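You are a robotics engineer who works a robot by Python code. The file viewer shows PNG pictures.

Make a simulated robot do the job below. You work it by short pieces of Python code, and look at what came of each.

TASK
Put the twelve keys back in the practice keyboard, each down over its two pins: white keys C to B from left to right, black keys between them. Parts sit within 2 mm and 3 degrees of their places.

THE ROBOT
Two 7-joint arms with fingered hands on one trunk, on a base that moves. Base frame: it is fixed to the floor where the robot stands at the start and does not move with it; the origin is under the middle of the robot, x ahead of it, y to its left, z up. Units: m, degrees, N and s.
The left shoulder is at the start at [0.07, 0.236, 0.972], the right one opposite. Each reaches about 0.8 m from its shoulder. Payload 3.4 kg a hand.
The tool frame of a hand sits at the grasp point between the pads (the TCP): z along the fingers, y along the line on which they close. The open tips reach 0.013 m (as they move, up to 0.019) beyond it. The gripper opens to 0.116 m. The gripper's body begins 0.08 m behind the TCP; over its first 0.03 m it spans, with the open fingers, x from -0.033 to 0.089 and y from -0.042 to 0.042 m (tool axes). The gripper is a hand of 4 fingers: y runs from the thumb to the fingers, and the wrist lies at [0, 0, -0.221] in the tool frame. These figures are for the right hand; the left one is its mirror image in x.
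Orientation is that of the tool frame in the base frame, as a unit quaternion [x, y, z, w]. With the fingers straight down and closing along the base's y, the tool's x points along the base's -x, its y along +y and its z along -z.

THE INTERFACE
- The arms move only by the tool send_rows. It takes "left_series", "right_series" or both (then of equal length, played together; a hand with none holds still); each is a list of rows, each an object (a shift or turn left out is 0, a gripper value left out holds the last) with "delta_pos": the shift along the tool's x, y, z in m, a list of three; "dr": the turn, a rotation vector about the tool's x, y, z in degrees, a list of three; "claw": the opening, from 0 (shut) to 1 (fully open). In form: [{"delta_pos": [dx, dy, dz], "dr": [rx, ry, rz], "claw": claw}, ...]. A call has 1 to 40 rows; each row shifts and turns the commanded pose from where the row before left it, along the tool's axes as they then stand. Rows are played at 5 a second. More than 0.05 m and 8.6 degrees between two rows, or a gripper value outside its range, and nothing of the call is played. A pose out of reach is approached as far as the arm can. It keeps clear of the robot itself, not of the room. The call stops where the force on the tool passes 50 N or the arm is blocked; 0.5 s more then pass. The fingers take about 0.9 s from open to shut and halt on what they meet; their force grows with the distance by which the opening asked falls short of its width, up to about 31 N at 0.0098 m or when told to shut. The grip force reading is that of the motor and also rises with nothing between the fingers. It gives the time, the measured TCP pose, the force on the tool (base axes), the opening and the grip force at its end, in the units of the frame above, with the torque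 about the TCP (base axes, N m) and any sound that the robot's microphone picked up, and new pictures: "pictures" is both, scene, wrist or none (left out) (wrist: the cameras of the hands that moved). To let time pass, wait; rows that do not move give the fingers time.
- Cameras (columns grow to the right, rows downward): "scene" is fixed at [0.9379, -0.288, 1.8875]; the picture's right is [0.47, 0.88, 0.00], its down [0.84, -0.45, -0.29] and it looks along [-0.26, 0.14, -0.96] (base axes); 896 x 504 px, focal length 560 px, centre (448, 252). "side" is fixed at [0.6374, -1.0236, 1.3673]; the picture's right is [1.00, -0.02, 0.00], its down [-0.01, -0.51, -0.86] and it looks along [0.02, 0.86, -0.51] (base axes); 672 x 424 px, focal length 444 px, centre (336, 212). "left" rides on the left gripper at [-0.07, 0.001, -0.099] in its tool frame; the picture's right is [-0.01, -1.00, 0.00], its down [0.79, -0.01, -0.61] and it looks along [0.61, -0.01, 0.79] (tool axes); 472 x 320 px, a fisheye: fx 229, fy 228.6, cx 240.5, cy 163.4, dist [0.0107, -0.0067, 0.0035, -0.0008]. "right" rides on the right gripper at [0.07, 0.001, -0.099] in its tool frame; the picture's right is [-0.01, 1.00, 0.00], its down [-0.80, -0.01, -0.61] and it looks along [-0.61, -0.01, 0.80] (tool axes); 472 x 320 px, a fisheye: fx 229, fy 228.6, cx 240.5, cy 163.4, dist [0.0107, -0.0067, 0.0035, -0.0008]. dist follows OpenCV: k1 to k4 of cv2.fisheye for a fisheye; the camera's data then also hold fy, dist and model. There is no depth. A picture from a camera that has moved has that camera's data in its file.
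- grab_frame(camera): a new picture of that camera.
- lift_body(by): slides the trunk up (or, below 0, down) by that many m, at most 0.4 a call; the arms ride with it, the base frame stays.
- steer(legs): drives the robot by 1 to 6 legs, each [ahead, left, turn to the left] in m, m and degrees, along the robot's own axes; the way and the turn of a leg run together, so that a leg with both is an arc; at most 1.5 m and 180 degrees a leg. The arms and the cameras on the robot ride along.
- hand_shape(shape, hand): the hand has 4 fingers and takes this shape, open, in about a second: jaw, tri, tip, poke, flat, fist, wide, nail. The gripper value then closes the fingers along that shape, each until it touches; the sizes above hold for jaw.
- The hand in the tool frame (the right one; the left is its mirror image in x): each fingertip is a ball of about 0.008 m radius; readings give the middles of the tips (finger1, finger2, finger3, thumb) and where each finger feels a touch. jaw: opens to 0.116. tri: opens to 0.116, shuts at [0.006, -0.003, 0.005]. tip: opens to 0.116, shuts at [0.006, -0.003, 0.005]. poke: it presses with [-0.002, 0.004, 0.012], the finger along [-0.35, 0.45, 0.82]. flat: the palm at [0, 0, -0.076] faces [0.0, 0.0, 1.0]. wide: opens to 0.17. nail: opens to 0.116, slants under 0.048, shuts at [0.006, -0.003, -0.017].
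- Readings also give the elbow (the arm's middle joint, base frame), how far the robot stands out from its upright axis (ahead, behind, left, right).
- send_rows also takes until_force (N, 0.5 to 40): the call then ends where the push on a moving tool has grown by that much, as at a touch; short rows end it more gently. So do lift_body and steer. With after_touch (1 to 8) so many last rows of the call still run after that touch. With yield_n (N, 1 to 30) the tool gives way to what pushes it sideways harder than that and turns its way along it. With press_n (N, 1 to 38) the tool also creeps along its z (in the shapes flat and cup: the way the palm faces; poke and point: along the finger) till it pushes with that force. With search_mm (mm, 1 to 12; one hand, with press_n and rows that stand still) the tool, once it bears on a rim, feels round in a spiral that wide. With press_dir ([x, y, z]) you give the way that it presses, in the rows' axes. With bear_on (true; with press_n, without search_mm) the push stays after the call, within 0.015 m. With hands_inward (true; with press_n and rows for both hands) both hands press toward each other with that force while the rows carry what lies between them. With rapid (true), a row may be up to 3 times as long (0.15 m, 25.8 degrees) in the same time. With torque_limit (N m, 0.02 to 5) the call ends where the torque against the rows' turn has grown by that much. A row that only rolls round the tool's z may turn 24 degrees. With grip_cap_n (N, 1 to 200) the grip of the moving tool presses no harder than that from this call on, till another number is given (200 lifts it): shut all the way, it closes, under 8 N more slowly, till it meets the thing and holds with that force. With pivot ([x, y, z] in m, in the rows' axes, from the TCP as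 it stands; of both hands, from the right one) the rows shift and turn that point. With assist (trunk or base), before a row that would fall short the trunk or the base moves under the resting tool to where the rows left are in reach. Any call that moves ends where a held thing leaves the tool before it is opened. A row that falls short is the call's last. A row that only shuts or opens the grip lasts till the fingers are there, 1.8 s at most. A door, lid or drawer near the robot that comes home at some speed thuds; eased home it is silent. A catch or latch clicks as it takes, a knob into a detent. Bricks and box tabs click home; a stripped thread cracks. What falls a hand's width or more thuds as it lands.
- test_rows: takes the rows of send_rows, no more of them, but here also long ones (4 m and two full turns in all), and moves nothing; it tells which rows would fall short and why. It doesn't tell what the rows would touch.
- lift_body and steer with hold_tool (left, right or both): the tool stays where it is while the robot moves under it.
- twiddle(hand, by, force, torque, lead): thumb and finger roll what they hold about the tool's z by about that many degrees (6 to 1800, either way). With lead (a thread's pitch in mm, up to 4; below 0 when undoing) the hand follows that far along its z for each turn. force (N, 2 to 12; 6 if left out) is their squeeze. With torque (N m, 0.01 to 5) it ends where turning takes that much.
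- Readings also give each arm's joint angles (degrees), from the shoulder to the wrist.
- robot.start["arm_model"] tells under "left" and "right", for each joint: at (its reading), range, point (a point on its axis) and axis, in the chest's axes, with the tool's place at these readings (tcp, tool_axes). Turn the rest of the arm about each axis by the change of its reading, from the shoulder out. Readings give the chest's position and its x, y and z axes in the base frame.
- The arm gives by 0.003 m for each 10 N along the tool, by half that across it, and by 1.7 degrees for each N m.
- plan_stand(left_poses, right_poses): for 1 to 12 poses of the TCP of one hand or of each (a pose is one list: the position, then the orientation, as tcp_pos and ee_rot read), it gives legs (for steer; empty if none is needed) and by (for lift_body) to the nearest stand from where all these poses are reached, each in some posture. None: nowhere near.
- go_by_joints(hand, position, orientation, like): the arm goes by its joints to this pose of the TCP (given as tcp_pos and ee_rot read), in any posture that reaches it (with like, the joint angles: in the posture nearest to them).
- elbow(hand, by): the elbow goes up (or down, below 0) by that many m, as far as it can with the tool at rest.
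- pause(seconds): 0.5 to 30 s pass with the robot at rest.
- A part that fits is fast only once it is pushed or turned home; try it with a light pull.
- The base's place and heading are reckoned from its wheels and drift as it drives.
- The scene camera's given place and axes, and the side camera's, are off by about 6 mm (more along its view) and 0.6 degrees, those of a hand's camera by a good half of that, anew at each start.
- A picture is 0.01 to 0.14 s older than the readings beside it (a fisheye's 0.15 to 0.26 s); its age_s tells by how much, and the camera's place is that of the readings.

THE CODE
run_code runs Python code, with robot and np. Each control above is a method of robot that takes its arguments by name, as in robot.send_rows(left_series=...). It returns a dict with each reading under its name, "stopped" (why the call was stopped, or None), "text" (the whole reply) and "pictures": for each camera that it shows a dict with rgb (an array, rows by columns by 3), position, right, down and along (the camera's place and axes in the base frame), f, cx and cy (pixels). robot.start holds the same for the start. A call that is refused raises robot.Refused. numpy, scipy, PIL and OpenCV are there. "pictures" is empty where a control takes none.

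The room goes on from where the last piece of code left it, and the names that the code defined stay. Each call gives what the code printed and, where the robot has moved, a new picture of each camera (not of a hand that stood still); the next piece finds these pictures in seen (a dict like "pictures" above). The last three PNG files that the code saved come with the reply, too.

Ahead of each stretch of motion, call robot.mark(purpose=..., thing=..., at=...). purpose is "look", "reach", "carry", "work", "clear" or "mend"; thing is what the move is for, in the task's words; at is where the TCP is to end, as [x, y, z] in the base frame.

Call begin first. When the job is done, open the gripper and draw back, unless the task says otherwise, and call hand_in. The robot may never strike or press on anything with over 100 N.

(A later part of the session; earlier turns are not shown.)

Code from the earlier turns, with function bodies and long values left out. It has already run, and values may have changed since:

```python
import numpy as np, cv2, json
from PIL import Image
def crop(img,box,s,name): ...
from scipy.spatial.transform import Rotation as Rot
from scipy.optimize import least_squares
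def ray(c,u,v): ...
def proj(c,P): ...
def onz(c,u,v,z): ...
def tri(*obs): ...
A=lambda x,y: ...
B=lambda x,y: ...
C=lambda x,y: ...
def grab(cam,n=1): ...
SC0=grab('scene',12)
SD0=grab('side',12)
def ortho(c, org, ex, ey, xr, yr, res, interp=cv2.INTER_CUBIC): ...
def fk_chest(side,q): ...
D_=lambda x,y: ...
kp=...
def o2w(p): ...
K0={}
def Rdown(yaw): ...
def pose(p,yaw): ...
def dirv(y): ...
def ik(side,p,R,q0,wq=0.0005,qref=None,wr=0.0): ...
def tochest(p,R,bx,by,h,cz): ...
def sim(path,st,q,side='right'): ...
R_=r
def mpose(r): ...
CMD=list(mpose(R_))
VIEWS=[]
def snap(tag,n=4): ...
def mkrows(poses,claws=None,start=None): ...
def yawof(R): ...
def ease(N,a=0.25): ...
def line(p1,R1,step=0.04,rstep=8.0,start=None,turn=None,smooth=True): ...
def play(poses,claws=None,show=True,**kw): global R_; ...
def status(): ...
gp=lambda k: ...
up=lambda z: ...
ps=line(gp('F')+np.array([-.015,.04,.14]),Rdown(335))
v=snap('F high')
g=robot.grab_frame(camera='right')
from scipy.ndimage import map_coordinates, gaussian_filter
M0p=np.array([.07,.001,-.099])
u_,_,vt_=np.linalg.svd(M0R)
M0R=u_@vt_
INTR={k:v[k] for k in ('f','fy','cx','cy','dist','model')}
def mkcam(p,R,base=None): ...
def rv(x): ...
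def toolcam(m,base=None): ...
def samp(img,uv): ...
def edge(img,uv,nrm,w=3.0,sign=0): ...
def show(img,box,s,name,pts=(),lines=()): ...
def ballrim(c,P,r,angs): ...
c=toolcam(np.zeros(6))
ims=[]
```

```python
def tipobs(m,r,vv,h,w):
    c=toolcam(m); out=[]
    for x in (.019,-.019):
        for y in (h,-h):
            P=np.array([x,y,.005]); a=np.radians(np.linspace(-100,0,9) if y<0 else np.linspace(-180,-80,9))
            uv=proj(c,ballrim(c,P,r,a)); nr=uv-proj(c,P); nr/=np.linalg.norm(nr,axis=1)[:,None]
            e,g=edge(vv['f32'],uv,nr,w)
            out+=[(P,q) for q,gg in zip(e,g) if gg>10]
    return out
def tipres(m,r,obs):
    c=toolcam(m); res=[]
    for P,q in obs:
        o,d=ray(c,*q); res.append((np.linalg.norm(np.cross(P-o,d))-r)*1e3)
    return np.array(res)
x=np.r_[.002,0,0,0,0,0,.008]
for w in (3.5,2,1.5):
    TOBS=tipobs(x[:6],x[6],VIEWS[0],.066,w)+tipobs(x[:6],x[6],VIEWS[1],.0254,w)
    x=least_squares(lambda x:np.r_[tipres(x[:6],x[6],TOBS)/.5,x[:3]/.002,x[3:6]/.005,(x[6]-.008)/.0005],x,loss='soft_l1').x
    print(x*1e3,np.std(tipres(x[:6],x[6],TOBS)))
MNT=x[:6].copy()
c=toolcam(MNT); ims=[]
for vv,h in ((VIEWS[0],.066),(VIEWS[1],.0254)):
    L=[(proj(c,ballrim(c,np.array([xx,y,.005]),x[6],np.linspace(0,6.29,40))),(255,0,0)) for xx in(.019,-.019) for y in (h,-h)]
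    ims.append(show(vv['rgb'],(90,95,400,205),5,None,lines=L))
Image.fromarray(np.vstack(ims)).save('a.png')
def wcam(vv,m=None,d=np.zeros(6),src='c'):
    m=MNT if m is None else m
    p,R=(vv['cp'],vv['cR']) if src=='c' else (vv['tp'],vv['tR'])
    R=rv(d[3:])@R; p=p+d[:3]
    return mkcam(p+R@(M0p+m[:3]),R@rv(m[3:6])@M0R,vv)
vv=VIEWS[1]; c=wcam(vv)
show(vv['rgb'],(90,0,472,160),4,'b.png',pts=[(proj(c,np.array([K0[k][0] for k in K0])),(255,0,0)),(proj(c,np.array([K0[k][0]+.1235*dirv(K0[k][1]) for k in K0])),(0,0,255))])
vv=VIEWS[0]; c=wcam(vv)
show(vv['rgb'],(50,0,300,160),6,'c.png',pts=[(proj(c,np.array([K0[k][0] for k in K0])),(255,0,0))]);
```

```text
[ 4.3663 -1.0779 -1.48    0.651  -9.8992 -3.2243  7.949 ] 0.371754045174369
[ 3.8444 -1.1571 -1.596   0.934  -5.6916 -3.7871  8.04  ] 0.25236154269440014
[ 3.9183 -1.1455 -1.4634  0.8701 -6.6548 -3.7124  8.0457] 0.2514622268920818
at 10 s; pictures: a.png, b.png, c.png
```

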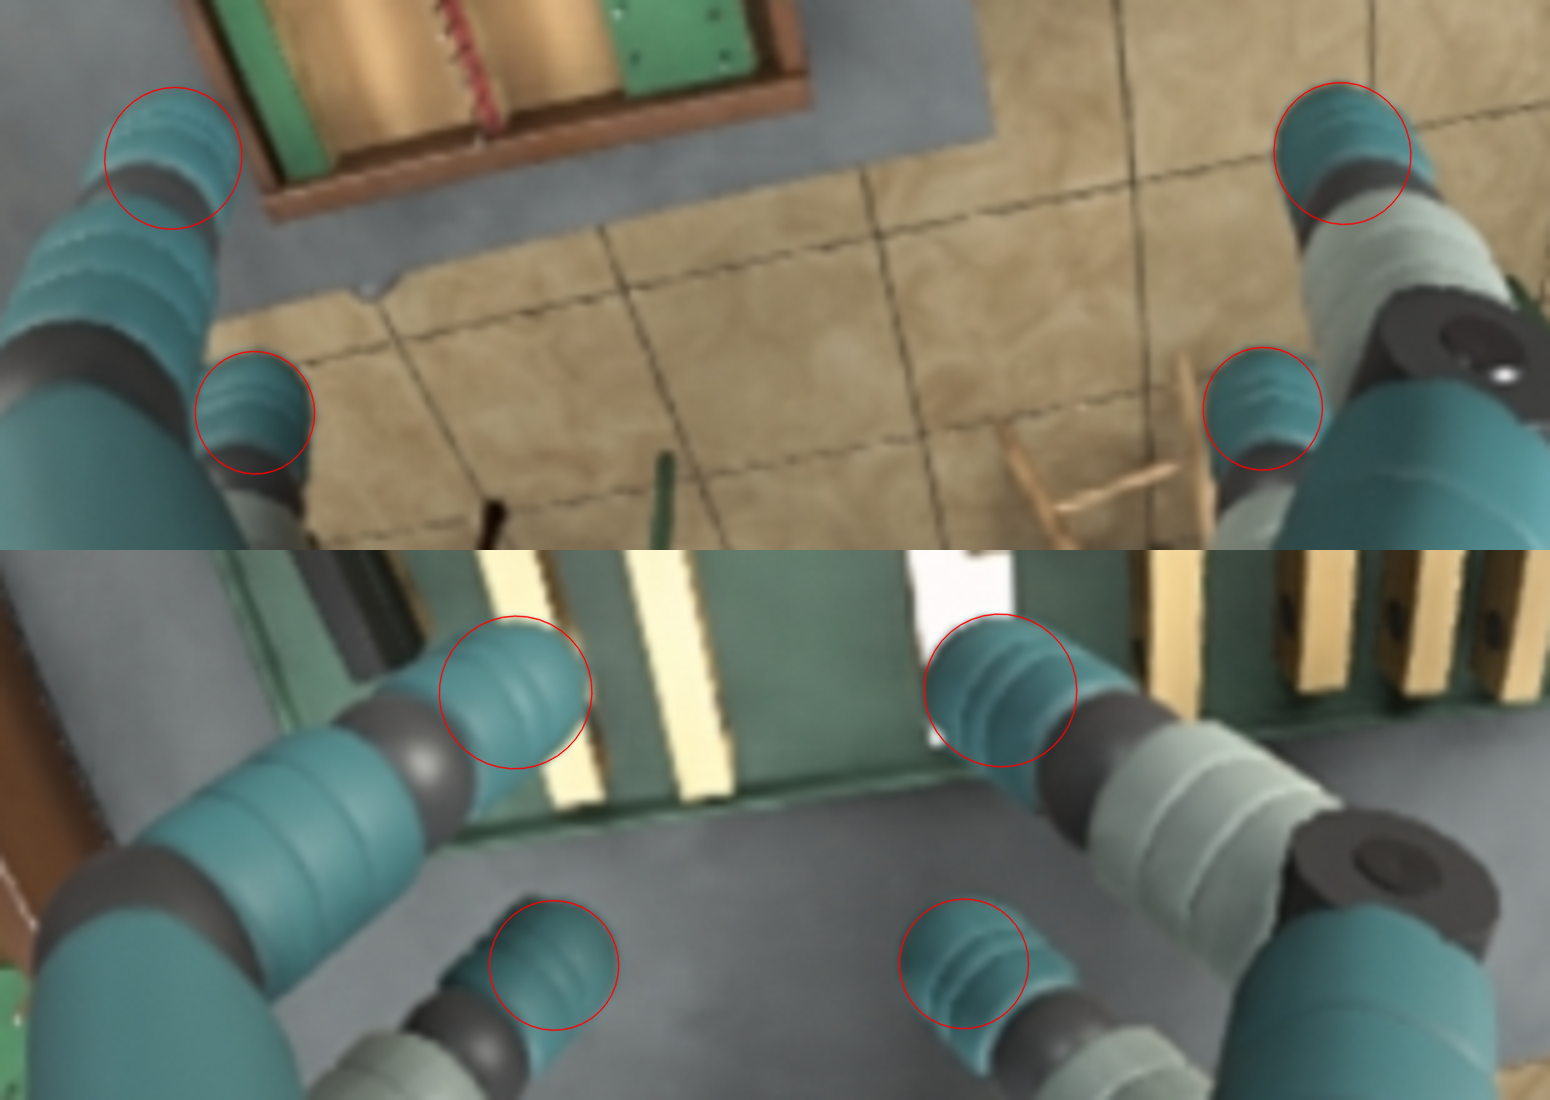

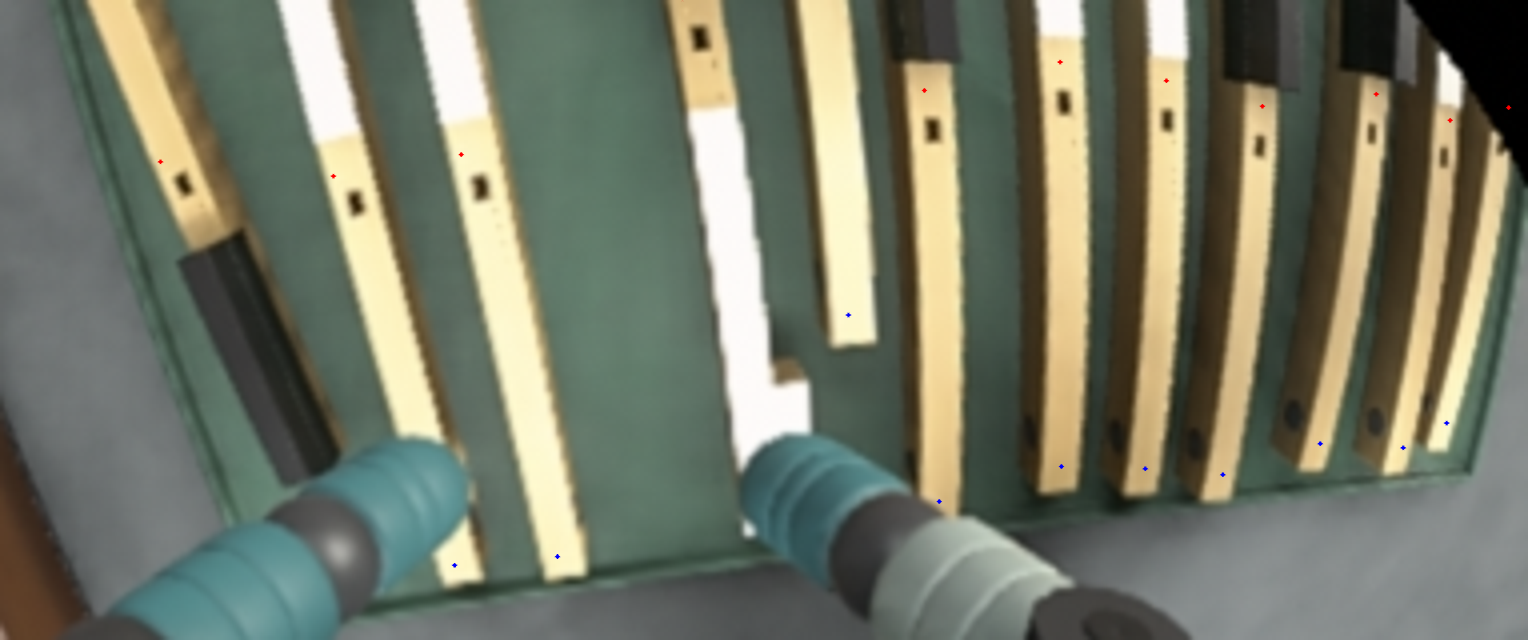

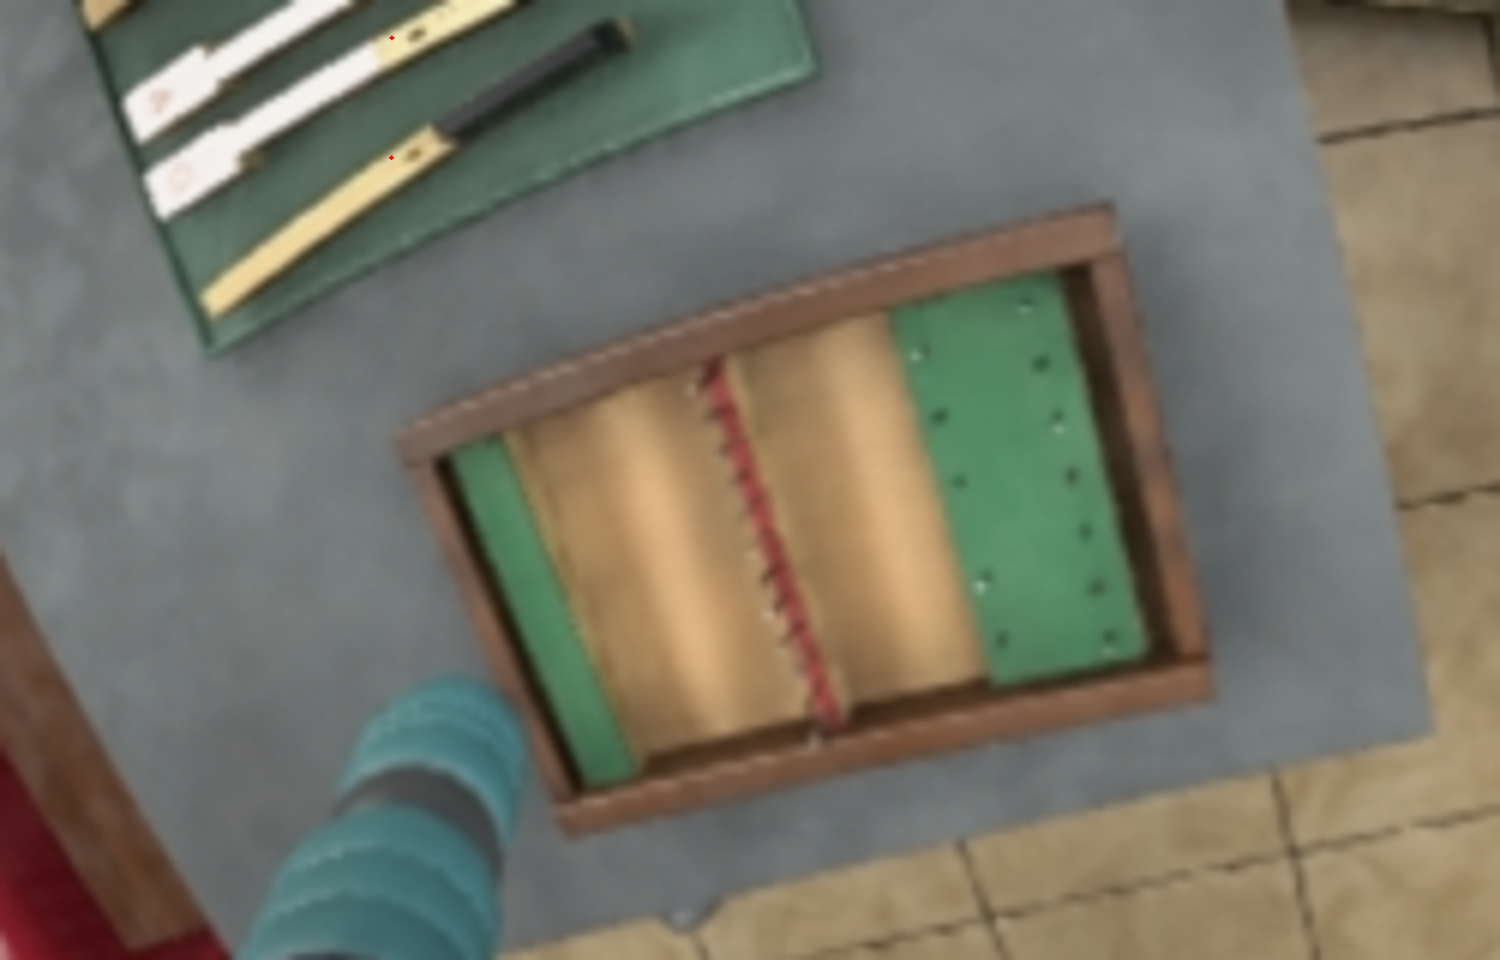

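```python
def blob(vv,uv,r=3.0,dark=True,it=4):
    g=vv['f32'].mean(2); uv=np.array(uv,float)
    for _ in range(it):
        s=np.arange(-r,r+.01,.25); X,Y=np.meshgrid(s,s); m=X**2+Y**2<=r*r
        I=samp(g,np.stack([uv[0]+X[m],uv[1]+Y[m]],-1)); I=I if dark else -I
        thr=I.min()+.6*(np.percentile(I,75)-I.min()); w=np.maximum(thr-I,0)
        uv=uv+np.array([(w*X[m]).sum(),(w*Y[m]).sum()])/w.sum()
    return uv
OBS=[] # (view, name, uv, sigma)
SC0['tag']='sc'; SD0['tag']='sd'
for k in K0:
    OBS.append((SC0,'h'+k,blob(SC0,proj(SC0,K0[k][0]),1.8),.3))
    OBS.append((SC0,'e'+k,proj(SC0,o2w(kp[k][1])),.6))
for k,q in {'E':(424,861),'C':(418,795),'b1':(444,730),'b2':(444,650),'B':(469,602),'D':(489,557),'b3':(487,507),'F':(560,447),'A':(517,377),'G':(533,346),'b5':(574,311)}.items():
    OBS.append((SD0,'h'+k,np.array(C(*q)[1:]),.5))
v1=VIEWS[1]; v0=VIEWS[0]
for k,q in {'b5':(184,184),'G':(356,203),'A':(481,187),'F':(700,38),'b3':(932,130),'D':(1063,102),'B':(1167,120),'b2':(1260,146),'b1':(1372,133),'C':(1444,157)}.items():
    OBS.append((v1,'h'+k,blob(v1,(90+q[0]/4,q[1]/4),4 if q[0]<1200 else 2.5),.3))
for k,q in {'G':(463,583),'A':(567,577),'b4':(854,345),'D':(1057,492),'B':(1141,494),'b2':(1216,500),'b1':(1312,470),'C':(1396,473),'E':(1438,451)}.items():
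    OBS.append((v1,'e'+k,np.array((90+q[0]/4,q[1]/4)),.6))
for k,q in {'G':(418,35),'b5':(415,154)}.items(): OBS.append((v0,'h'+k,blob(v0,(50+q[0]/6,q[1]/6),2),.3))
OBS.append((v0,'eb5',np.array((50+208/6,305/6)),.6))
for nm,a,c_,q0,q1 in [('cNR',A(100,166),C(214,135),(1113,205),None),('cFR',A(312,1036),C(665,193),(392,432),(138,152)),('cFL',A(932,908),C(692,73),(570,838),None),('cNL',A(672,66),C(297,35),(1215,697),None)]:
    OBS+=[(SC0,nm,np.array(a[1:]),.7),(SD0,nm,np.array(c_[1:]),.7),(v0,nm,np.array((50+q0[0]/6,q0[1]/6)),.7)]
    if q1: OBS.append((v1,nm,np.array(q1)/3,.7))
PTS={}
def BA():
    global MNT,ZK,CAMS
    names=sorted({o[1] for o in OBS}); vs=[]
    for o in OBS:
        if not any(o[0] is w for w in vs): vs.append(o[0])
    vi=[[i for i,w in enumerate(vs) if w is o[0]][0] for o in OBS]; ni=[names.index(o[1]) for o in OBS]
    vi=np.array(vi); ni=np.array(ni); UV=np.array([o[2] for o in OBS]); SG=np.array([o[3] for o in OBS])
    for o in OBS:
        if o[1] not in PTS: PTS[o[1]]=onz(wcam(o[0]) if 'cp' in o[0] else o[0],*o[2],.828 if o[1][0] in 'he' else .858)
    flat=np.array([nm[0] in 'he' for nm in names]); ctop=np.array([nm[0]=='c' for nm in names])
    def cams(x):
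        out=[]
        for i,w in enumerate(vs):
            d=x[8+6*i:14+6*i]
            out.append(wcam(w,x[:6],d) if 'cp' in w else mkcam(w['position']+d[:3],rv(d[3:])@np.c_[w['right'],w['down'],w['along']],w))
        return out
    def f(x):
        P=x[8+6*len(vs):].reshape(-1,3); r=[tipres(x[:6],.008,TOBS)/.8,x[:3]/.0025,x[3:6]/.006,(P[flat,2]-x[6])/.0002,(P[ctop,2]-x[7])/.0002]
        for i,(w,c) in enumerate(zip(vs,cams(x))):
            m=vi==i; r.append(((proj(c,P[ni[m]])-UV[m])/SG[m,None]).ravel()); d=x[8+6*i:14+6*i]
            r+=[d[:3]/.0008,d[3:]/.003] if 'cp' in w else [d[:3]/.008,d[3:]/.012]
        return np.concatenate(r)
    x0=np.r_[MNT,.828,.858,np.zeros(6*len(vs)),np.concatenate([PTS[k] for k in names])]
    r=least_squares(f,x0,loss='soft_l1',x_scale=.001); x=r.x; sd=np.sqrt(np.diag(np.linalg.inv(r.jac.T@r.jac)))
    MNT=x[:6].copy(); ZK=x[6]; P=x[8+6*len(vs):].reshape(-1,3); CAMS={w['tag']:c for w,c in zip(vs,cams(x))}
    for k,p in zip(names,P): PTS[k]=p
    print('mnt',MNT*1e3,'sd',sd[:6]*1e3,'zk',x[6:8],sd[6:8])
    for i,(w,c) in enumerate(zip(vs,cams(x))):
        m=vi==i; print(w['tag'],(x[8+6*i:14+6*i]*1e3).round(1),'rms',np.sqrt(np.mean((proj(c,P[ni[m]])-UV[m])**2)).round(2))
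BA()
for k in K0:
    d=PTS['e'+k]-PTS['h'+k]; print(k,PTS['h'+k],np.degrees(np.arctan2(d[1],d[0])).round(2),np.linalg.norm(d).round(4))
print({k:PTS[k] for k in PTS if k[0]=='c'})
```

```text
mnt [ 3.2222 -1.1224 -2.2023  1.2661  0.6806 -4.0304] sd [0.4831 0.4745 0.4506 2.6081 3.2765 2.955 ] zk [0.8222 0.8526] [0.0017 0.002 ]
sc [-5.   0.3  3.4 -2.   3.4 -9.4] rms 0.19
sd [-9.5 -3.5 -4.2  0.2  3.4 -7.4] rms 0.34
F high [0.2 0.2 0.1 0.9 0.  1.3] rms 0.16
start [-0.1 -0.1 -0.1 -1.4  1.1 -0.3] rms 0.23
b5 [ 0.8153 -0.1318  0.8222] -9.53 0.1234
G [ 0.7842 -0.1717  0.8222] 164.54 0.1246
A [ 0.7716 -0.2035  0.8222] 164.24 0.1245
F [ 0.7841 -0.2713  0.8222] -14.72 0.1233
b4 [ 0.8079 -0.3112  0.8222] 164.56 0.1239
b3 [ 0.7398 -0.32    0.8222] 164.44 0.1251
D [ 0.7362 -0.36    0.8222] 165.38 0.1244
B [ 0.723  -0.3921  0.8222] 164.62 0.1243
b2 [ 0.7081 -0.4244  0.8222] 163.71 0.1241
b1 [ 0.703  -0.4744  0.8222] 161.24 0.1243
C [ 0.6888 -0.5106  0.8222] 165.34 0.1238
E [ 0.6879 -0.5455  0.8223] 160.58 0.124
{'cNR': array([0.5995, 0.0478, 0.8526]), 'cFR': array([ 0.8824, -0.0438,  0.8526]), 'cFL': array([0.942 , 0.1469, 0.8526]), 'cNL': array([0.6614, 0.2361, 0.8526])}
at 10 s; pictures: none, as the robot has not moved
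```

```python
def keypose(k):
    d=PTS['e'+k]-PTS['h'+k]; y=np.degrees(np.arctan2(d[1],d[0])); return PTS['h'+k]-.058*dirv(y),y
g,y=keypose('F')
robot.mark(purpose='reach',thing='white key F',at=[float(x) for x in g])
ps=line(g+up(.03),Rdown(y),step=.03)
play(ps,np.linspace(.28,.172,len(ps)))
v=snap('F low'); print(v['position']-(CMD[0]+CMD[1]@M0p),R_['right_fingertips'])
c=wcam(v)
show(v['rgb'],(0,0,472,320),3,'a.png',pts=[(proj(c,np.array([PTS[k] for k in PTS])),(255,0,0))]);
```

```text
t 11.4 stop None p [ 0.7291 -0.2573  0.8531] err mm [ 1.1 -0.8  0.9] rot err [-0.13 -0.1  -0.22] F [-0.2, -0.6, 0.7] T [-0.01, 0.0, 0.01] open 0.0204 gf 0.1 q [73.6, 141.1, -90.7, 122.0, -85.1, 73.9, -34.4] cz 1.1014
[ 0.003  -0.0026  0.0002] [[0.0185, 0.0162, 0.0034], [-0.0191, 0.0167, 0.0038], [-0.019, -0.0172, 0.0046], [0.0193, -0.0174, 0.0036]]
at 11 s; pictures: scene, right, side, a.png
```

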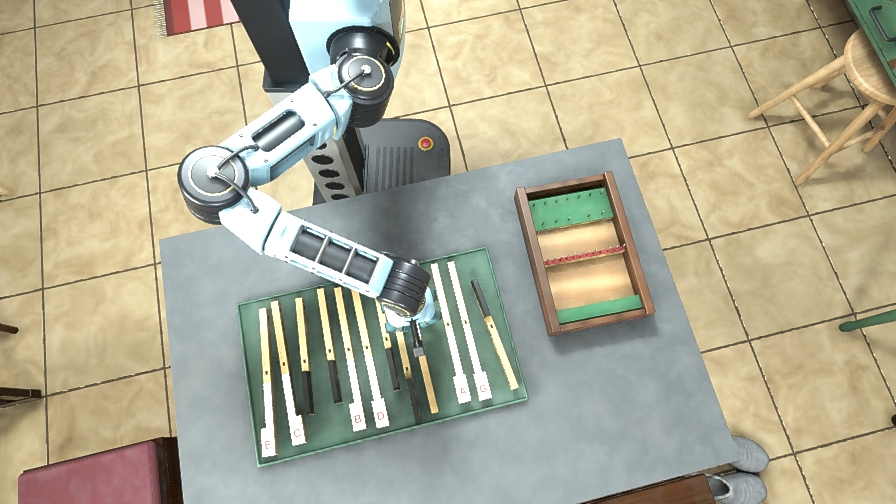

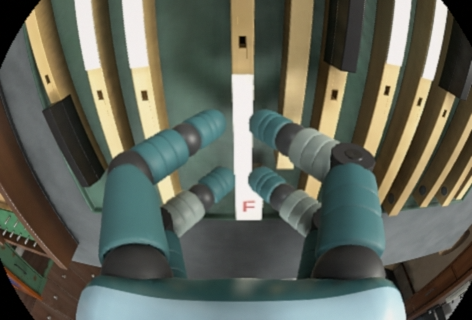

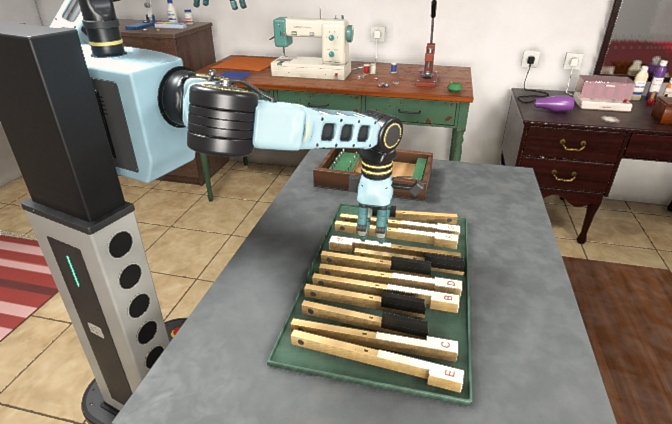

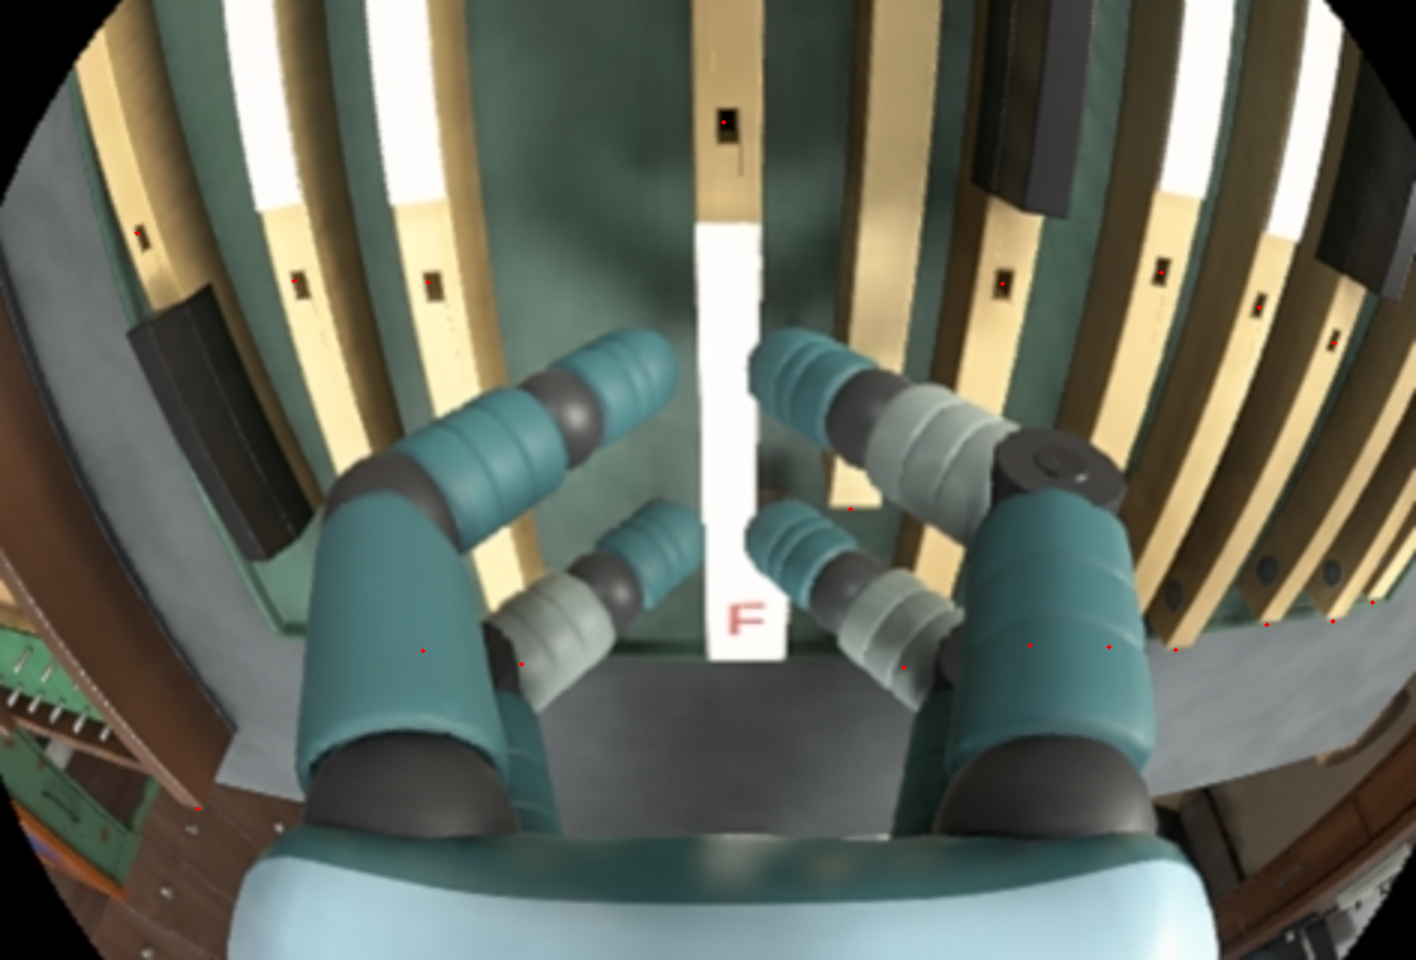

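```python
R_=robot.pause(seconds=0.5); status(); print(R_['right_fingertips'])
v=snap('F low2'); print(v['position']-(CMD[0]+CMD[1]@M0p))
c=toolcam(MNT)
L=[(proj(c,ballrim(c,P,.008,np.linspace(0,6.29,40))),(255,0,0)) for P in v['tips']]
show(v['rgb'],(140,0,340,240),5,'a.png',lines=L);
```

```text
t 11.9 stop None p [ 0.7292 -0.2574  0.8532] err mm [ 1.2 -0.9  1. ] rot err [-0.13 -0.1  -0.34] F [-0.7, 0.1, -0.4] T [-0.02, 0.01, -0.01] open 0.0209 gf 0.1 q [73.6, 141.2, -90.7, 122.1, -85.1, 73.9, -34.3] cz 1.1014
[[0.0188, 0.0182, 0.0035], [-0.0187, 0.0178, 0.0038], [-0.019, -0.0182, 0.0042], [0.0195, -0.0186, 0.0037]]
[ 0.0029 -0.0026  0.0004]
at 12 s; pictures: scene, side, a.png
```

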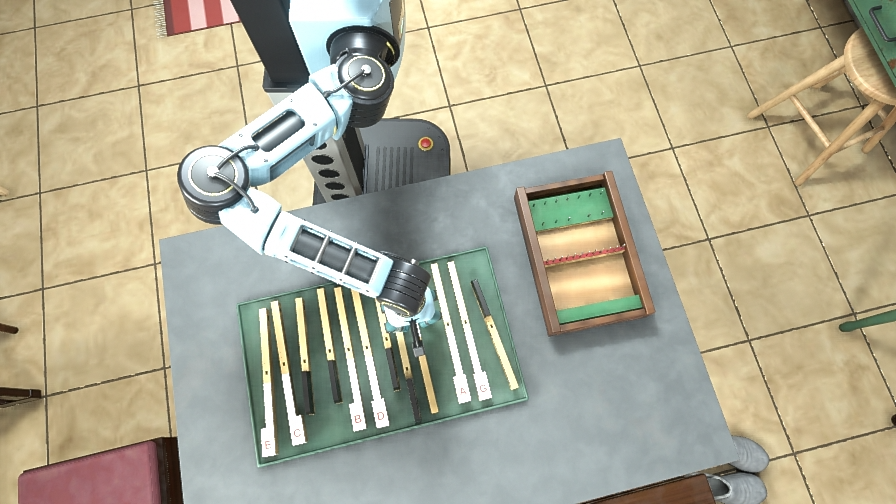

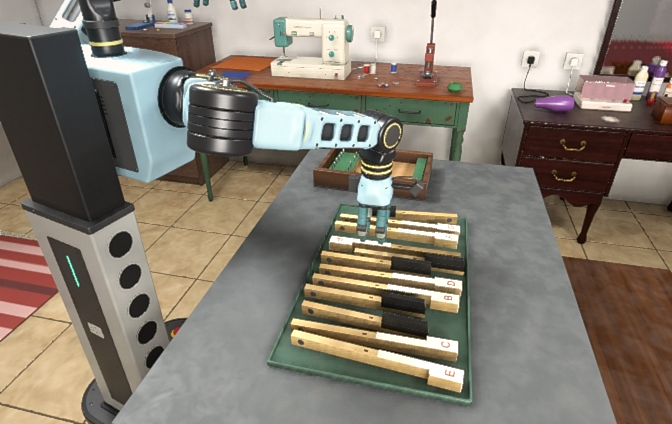

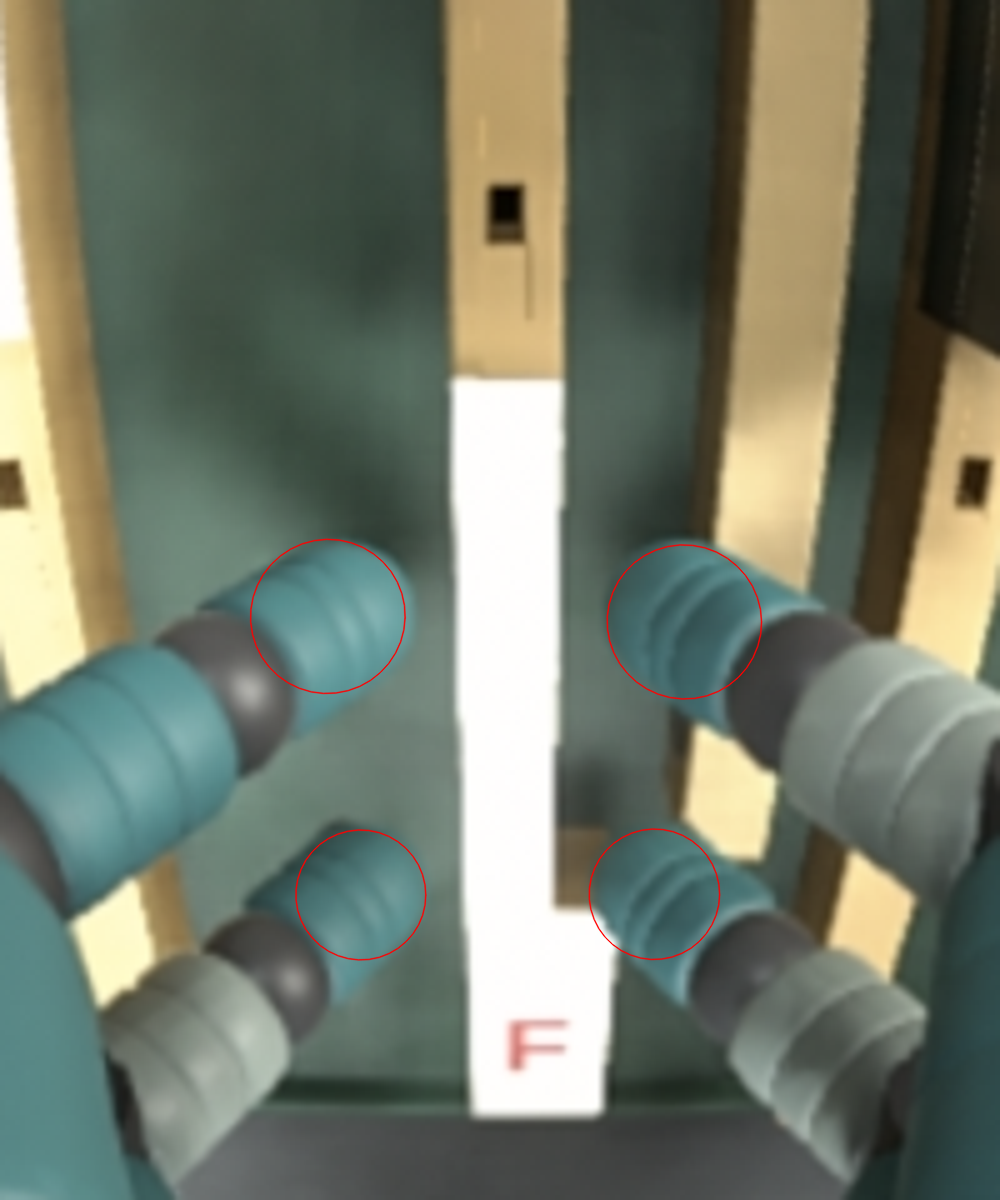

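```python
v2=v; c=wcam(v2)
for k in ['b5','G','A','b3','D','B','b2']: OBS.append((v2,'h'+k,blob(v2,proj(c,PTS['h'+k])+[1,.5],6.5 if k in('A','b3','G','D') else 4.5),.4))
OBS.append((v2,'hF',np.array([140+506/5,214/5]),.3))
for k,q in {'b4':(855,508),'B':(1180,647),'b2':(1272,620),'b1':(1337,617)}.items(): OBS.append((v2,'e'+k,np.array(q)/3,.8))
OBS.append((v2,'cNL',np.array([200,808])/3,1.0))
BA()
c=CAMS['F low2']; g,y=keypose('F'); print(g,y)
kx=dirv(y); ky=dirv(y+90); h=PTS['hF']
for nm,q in {'hole TL':(488,185),'hole BR':(524,243),'L top':(445,5),'R top':(570,5),'white L':(451,378),'white R':(564,379),'step':(555,909),'headR':(615,960),'front L':(471,1116),'front R':(604,1114),'L mid':(462,900)}.items():
    P=onz(c,140+q[0]/5,q[1]/5,ZK)-h; print(nm,round(P@kx*1e3,2),round(P@ky*1e3,2))
P=onz(c,140+580/5,909/5,ZK); o,d=ray(c,140+580/5,828/5); s=((P-o)@kx)/(d@kx); print('key height',ZK-(o+d*s)[2])
ct=toolcam(MNT)
for q in [(185,139),(288,137),(124,166)]:
    o,d=ray(ct,*q); print('joint',o+d*(0.019-o[0])/d[0])
print('TCP est',c['position']-CMD[1]@(M0p+MNT[:3])-CMD[0])
o=ortho(c,h,kx,ky,(-.16,.02),(-.11,.11),.0002); Image.fromarray(o).save('a.png')
```

```text
mnt [ 3.3153 -1.126  -2.1718  0.9632  0.018  -3.4039] sd [0.4797 0.4453 0.4516 2.395  3.2717 2.8693] zk [0.8238 0.8544] [0.0013 0.0018]
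sc [-5.   1.2  1.5 -2.4  4.2 -7.7] rms 0.29
sd [-8.2 -1.8 -3.5 -0.1  3.7 -5.9] rms 0.34
F high [-0.2  0.2  0.8  0.6  0.   3.2] rms 0.2
start [-0.1 -0.3 -0.1 -3.2  1.1  0.3] rms 0.31
F low2 [ 0.5  0.1 -0.5 -0.3  1.4 -3.9] rms 16.55
[ 0.7274 -0.2565  0.8238] -14.621040547248175
hole TL 3.27 1.89
hole BR -3.38 -1.94
L top 23.59 6.03
R top 23.46 -6.89
white L -19.13 6.46
white R -19.39 -6.42
step -99.96 -6.41
headR -111.02 -16.12
front L -150.99 7.91
front R -150.86 -16.38
L mid -97.96 7.63
key height 0.020011802731398687
joint [ 0.019  -0.0266 -0.0108]
joint [ 0.019   0.0218 -0.0096]
joint [ 0.019  -0.0498 -0.0314]
TCP est [ 0.0005 -0.0001 -0.0006]
at 12 s; pictures: a.png
```

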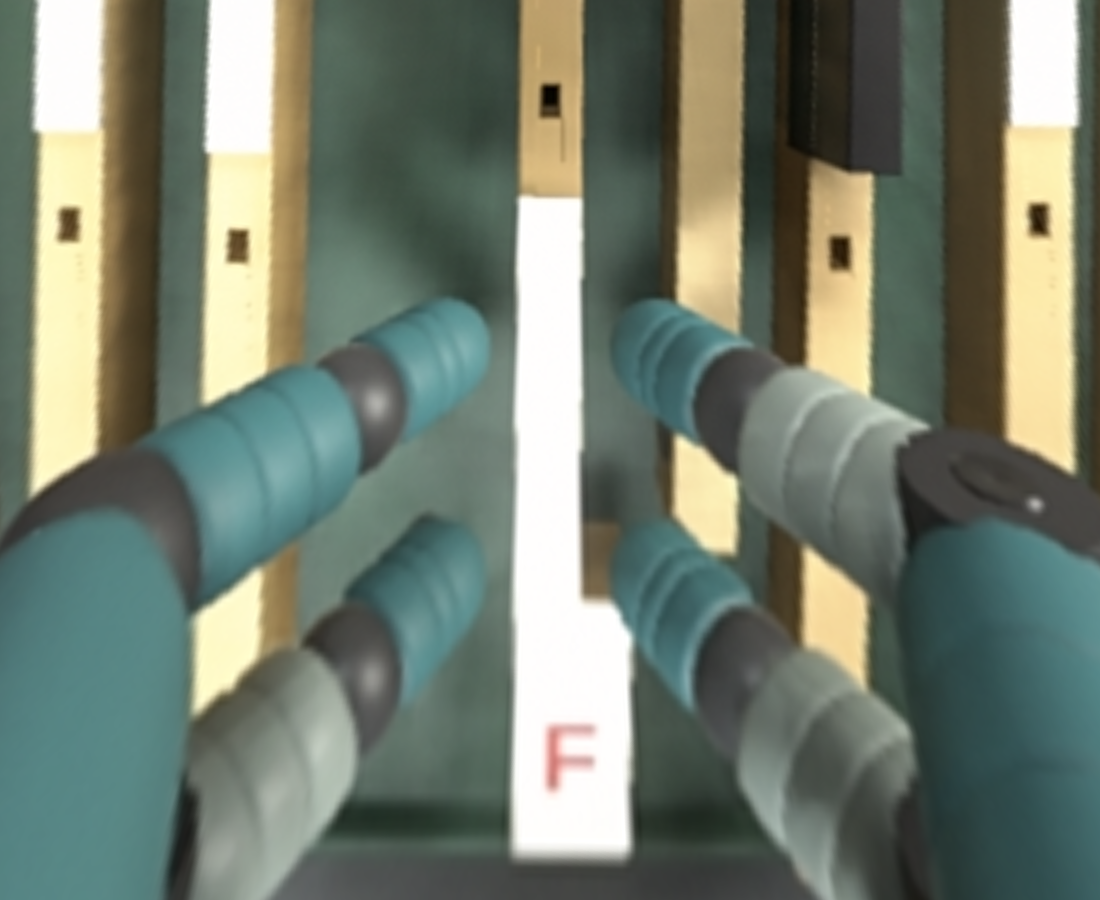

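```python
OBS[-1]=(v2,'cNR',OBS[-1][2],1.0); BA()
def hold(n,claw=None,**kw):
    return play([(CMD[0].copy(),CMD[1].copy())]*n,[claw]*n,**kw)
g,y=keypose('F'); y-=0.2
ps=line(g+up(-.001),Rdown(y),step=.008)
play(ps,until_force=5)
if R_['stopped'] is None:
    hold(2,0.0,grip_cap_n=12); print(R_['text'][R_['text'].find('right_tcp'):])
    v=snap('F grip'); show(v['rgb'],(140,0,340,240),5,'a.png');
```

```text
mnt [ 3.4356 -1.0871 -2.0815  1.1834 -1.123  -3.2703] sd [0.4763 0.4465 0.4519 2.4136 3.2539 2.8632] zk [0.8237 0.8534] [0.0013 0.0017]
sc [-5.2  0.7  1.8 -2.1  4.1 -8.3] rms 0.29
sd [-8.4 -1.4 -4.  -0.   4.1 -6.5] rms 0.34
F high [-0.1  0.2  0.8  0.3 -0.1  3.5] rms 0.19
start [-0.2 -0.3 -0.1 -3.4  1.6 -0.1] rms 0.29
F low2 [ 0.4  0.1 -0.5  0.4  2.5 -2.8] rms 8.79
t 13.7 stop None p [ 0.7284 -0.2573  0.823 ] err mm [ 1.  -0.9  0.3] rot err [-0.13 -0.1  -0.1 ] F [-0.3, 0.9, 0.3] T [-0.02, 0.0, 0.01] open 0.0209 gf 0.1 q [74.0, 139.5, -96.1, 121.8, -88.4, 69.7, -33.2] cz 1.1021
t 15.1 stop None p [ 0.7284 -0.2573  0.8227] err mm [ 1.  -0.9  0. ] rot err [-0.13 -0.1  -0.21] F [0.1, 0.2, 0.9] T [0.02, 0.0, 0.0] open 0.0099 gf 12.2 q [74.0, 139.5, -96.1, 121.8, -88.4, 69.6, -33.2] cz 1.1021
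right_tcp_pos: [0.7284, -0.2573, 0.8227]
right_ee_rot: [0.991, -0.131, 0.001, 0.001]
right_ft_force: [0.1, 0.2, 0.9]
right_mean force: [0.04, 0.1, 0.25]
right_ft_torque: [0.02, 0.0, 0.0]
right_opening: 0.0099
right_grip_force: 12.2
right_shape: jaw
right_fingertips: [[0.0187, 0.0124, 0.004], [-0.0187, 0.0124, 0.0037], [-0.019, -0.0106, 0.0036], [0.0186, -0.0109, 0.0043]]
right_touch: [[0.0188, 0.0067, 0.0044], [-0.0199, 0.0079, 0.0046], [-0.0187, -0.006, 0.0041], [0.0195, -0.0058, 0.0031]]
right_joint angles: [74.0, 139.5, -96.1, 121.8, -88.4, 69.6, -33.2]
right_elbow: [0.4937, -0.4254, 1.1454]
right joints allow a turn about the tool's z of: [200.0, -130.0]
trunk travel left (down, up): [-0.609, 0.331]
robot x, y, heading: [0.173, -0.1121, 60.8]
stands out: [0.57, 0.263, 0.297, 0.651]
chest position: [0.1747, -0.1113, 1.1021]
chest axes: [[0.4939, 0.8695, -0.0013], [-0.8695, 0.4939, 0.0016], [0.0021, 0.0003, 1.0]]
at 15 s; pictures: scene, right, side, a.png
```

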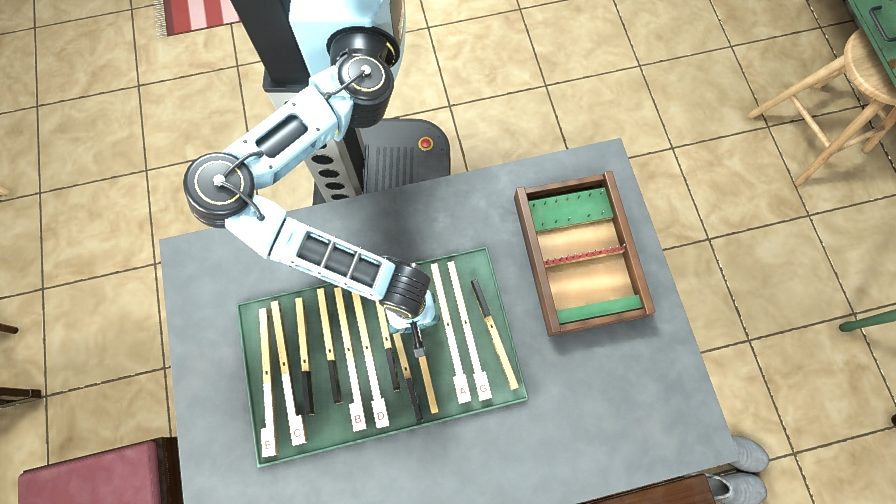

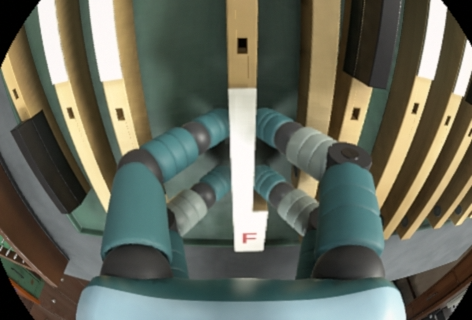

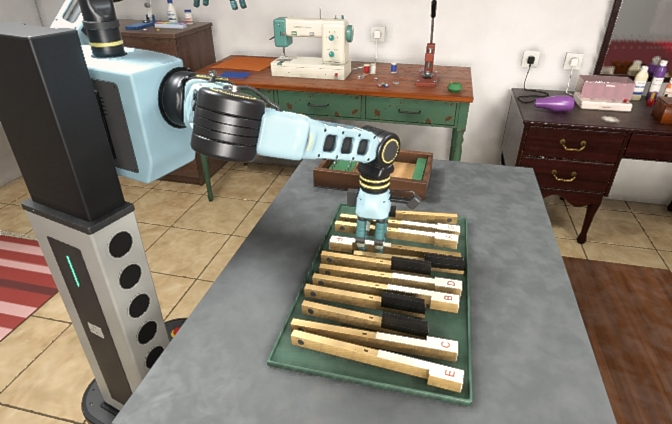

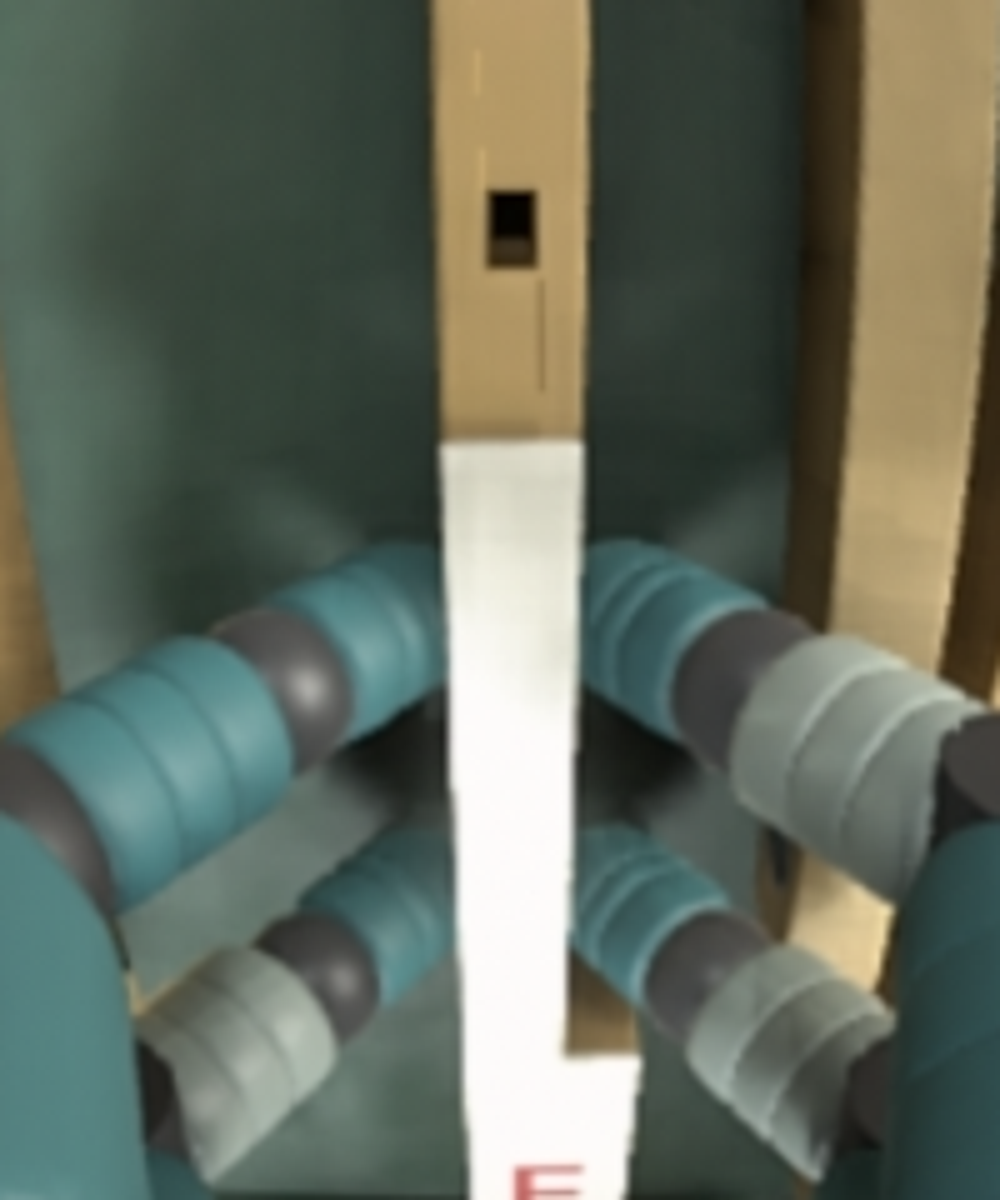

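```python
for i,o in enumerate(OBS):
    if o[0] is v2 and o[1] in('eB','eb2','eb1'): OBS[i]=(v2,{'eB':'eb2','eb2':'eb1','eb1':'eC'}[o[1]],o[2],o[3])
BA()
cc=np.mean([PTS[k] for k in('cNR','cFR','cFL','cNL')],0); d=PTS['cFR']+PTS['cFL']-PTS['cNR']-PTS['cNL']; cy=np.degrees(np.arctan2(d[1],d[0])); print(cc,cy)
from scipy.interpolate import PchipInterpolator
def curve(wps,step=.04,rstep=8.0,start=None):
    # wps: list of (p, yaw); smooth path through them, yaw unwrapped by caller relative to start
    p0,R0=start if start is not None else CMD
    P=np.array([p0]+[w[0] for w in wps]); y0=yawof(R0); Y=np.r_[0,[w[1] for w in wps]]
    seg=np.maximum(np.linalg.norm(np.diff(P,axis=0),axis=1)/step,np.abs(np.diff(Y))/rstep); u=np.r_[0,np.cumsum(seg)]
    f=PchipInterpolator(u,np.c_[P,Y]); uu=np.linspace(0,u[-1],600); Q=f(uu)
    s=np.r_[0,np.cumsum(np.maximum(np.linalg.norm(np.diff(Q[:,:3],axis=0),axis=1)/step,np.abs(np.diff(Q[:,3]))/rstep))]
    N=int(np.ceil(s[-1]))
    while np.diff(np.r_[0,ease(N,.15)]).max()*s[-1]>1: N+=1
    Q=f(np.interp(ease(N,.15)*s[-1],s,uu))
    return [(q[:3],Rot.from_euler('z',q[3],degrees=True).as_matrix()@R0) for q in Q]
tgt=cc+(.013-.058)*dirv(cy)+.00685*dirv(cy+90); tgt[2]=.86
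robot.mark(purpose='carry',thing='white key F',at=[float(x) for x in tgt])
p0=CMD[0].copy(); dy=cy-yawof(CMD[1])
w=tgt-.07*dirv(cy+90)+.012*dirv(cy); w[2]=.935
ps=curve([(p0+up(.04),0),(np.r_[(p0*.75+w*.25)[:2],.92],dy*.3),(w,dy)])
play(ps+[ps[-1]]*2)
v=snap('F way',6); print(R_['right_fingertips'])
show(v['rgb'],(0,0,472,320),3,'a.png');
```

```text
mnt [ 3.4871 -1.0934 -2.0466  1.1172 -1.5902 -3.2306] sd [0.4779 0.4493 0.4541 2.4359 3.2876 2.8677] zk [0.8236 0.8534] [0.0013 0.0016]
sc [-5.5  0.5  1.9 -1.9  3.7 -8.6] rms 0.26
sd [-8.6 -1.5 -4.2  0.1  4.1 -6.7] rms 0.34
F high [-0.1  0.2  0.7  0.3 -0.4  3.2] rms 0.16
start [-0.2 -0.3 -0.1 -3.6  1.8 -0.2] rms 0.28
F low2 [ 0.5  0.1 -0.5  0.5  4.1 -2.5] rms 0.59
[0.7708 0.0962 0.8534] -17.786170417312718
t 17.9 stop None p [0.7206 0.0444 0.9376] err mm [ 0.5 -1.8  2.6] rot err [-0.   -0.    0.29] F [-0.6, 0.7, -0.3] T [-0.01, 0.05, 0.03] open 0.0099 gf 12.0 q [65.8, 83.4, -54.0, 110.4, -88.5, 102.0, 14.2] cz 1.1033
[[0.0187, 0.0124, 0.004], [-0.0187, 0.0124, 0.0037], [-0.019, -0.0106, 0.0036], [0.0186, -0.0109, 0.0043]]
at 18 s; pictures: scene, right, side, a.png
```

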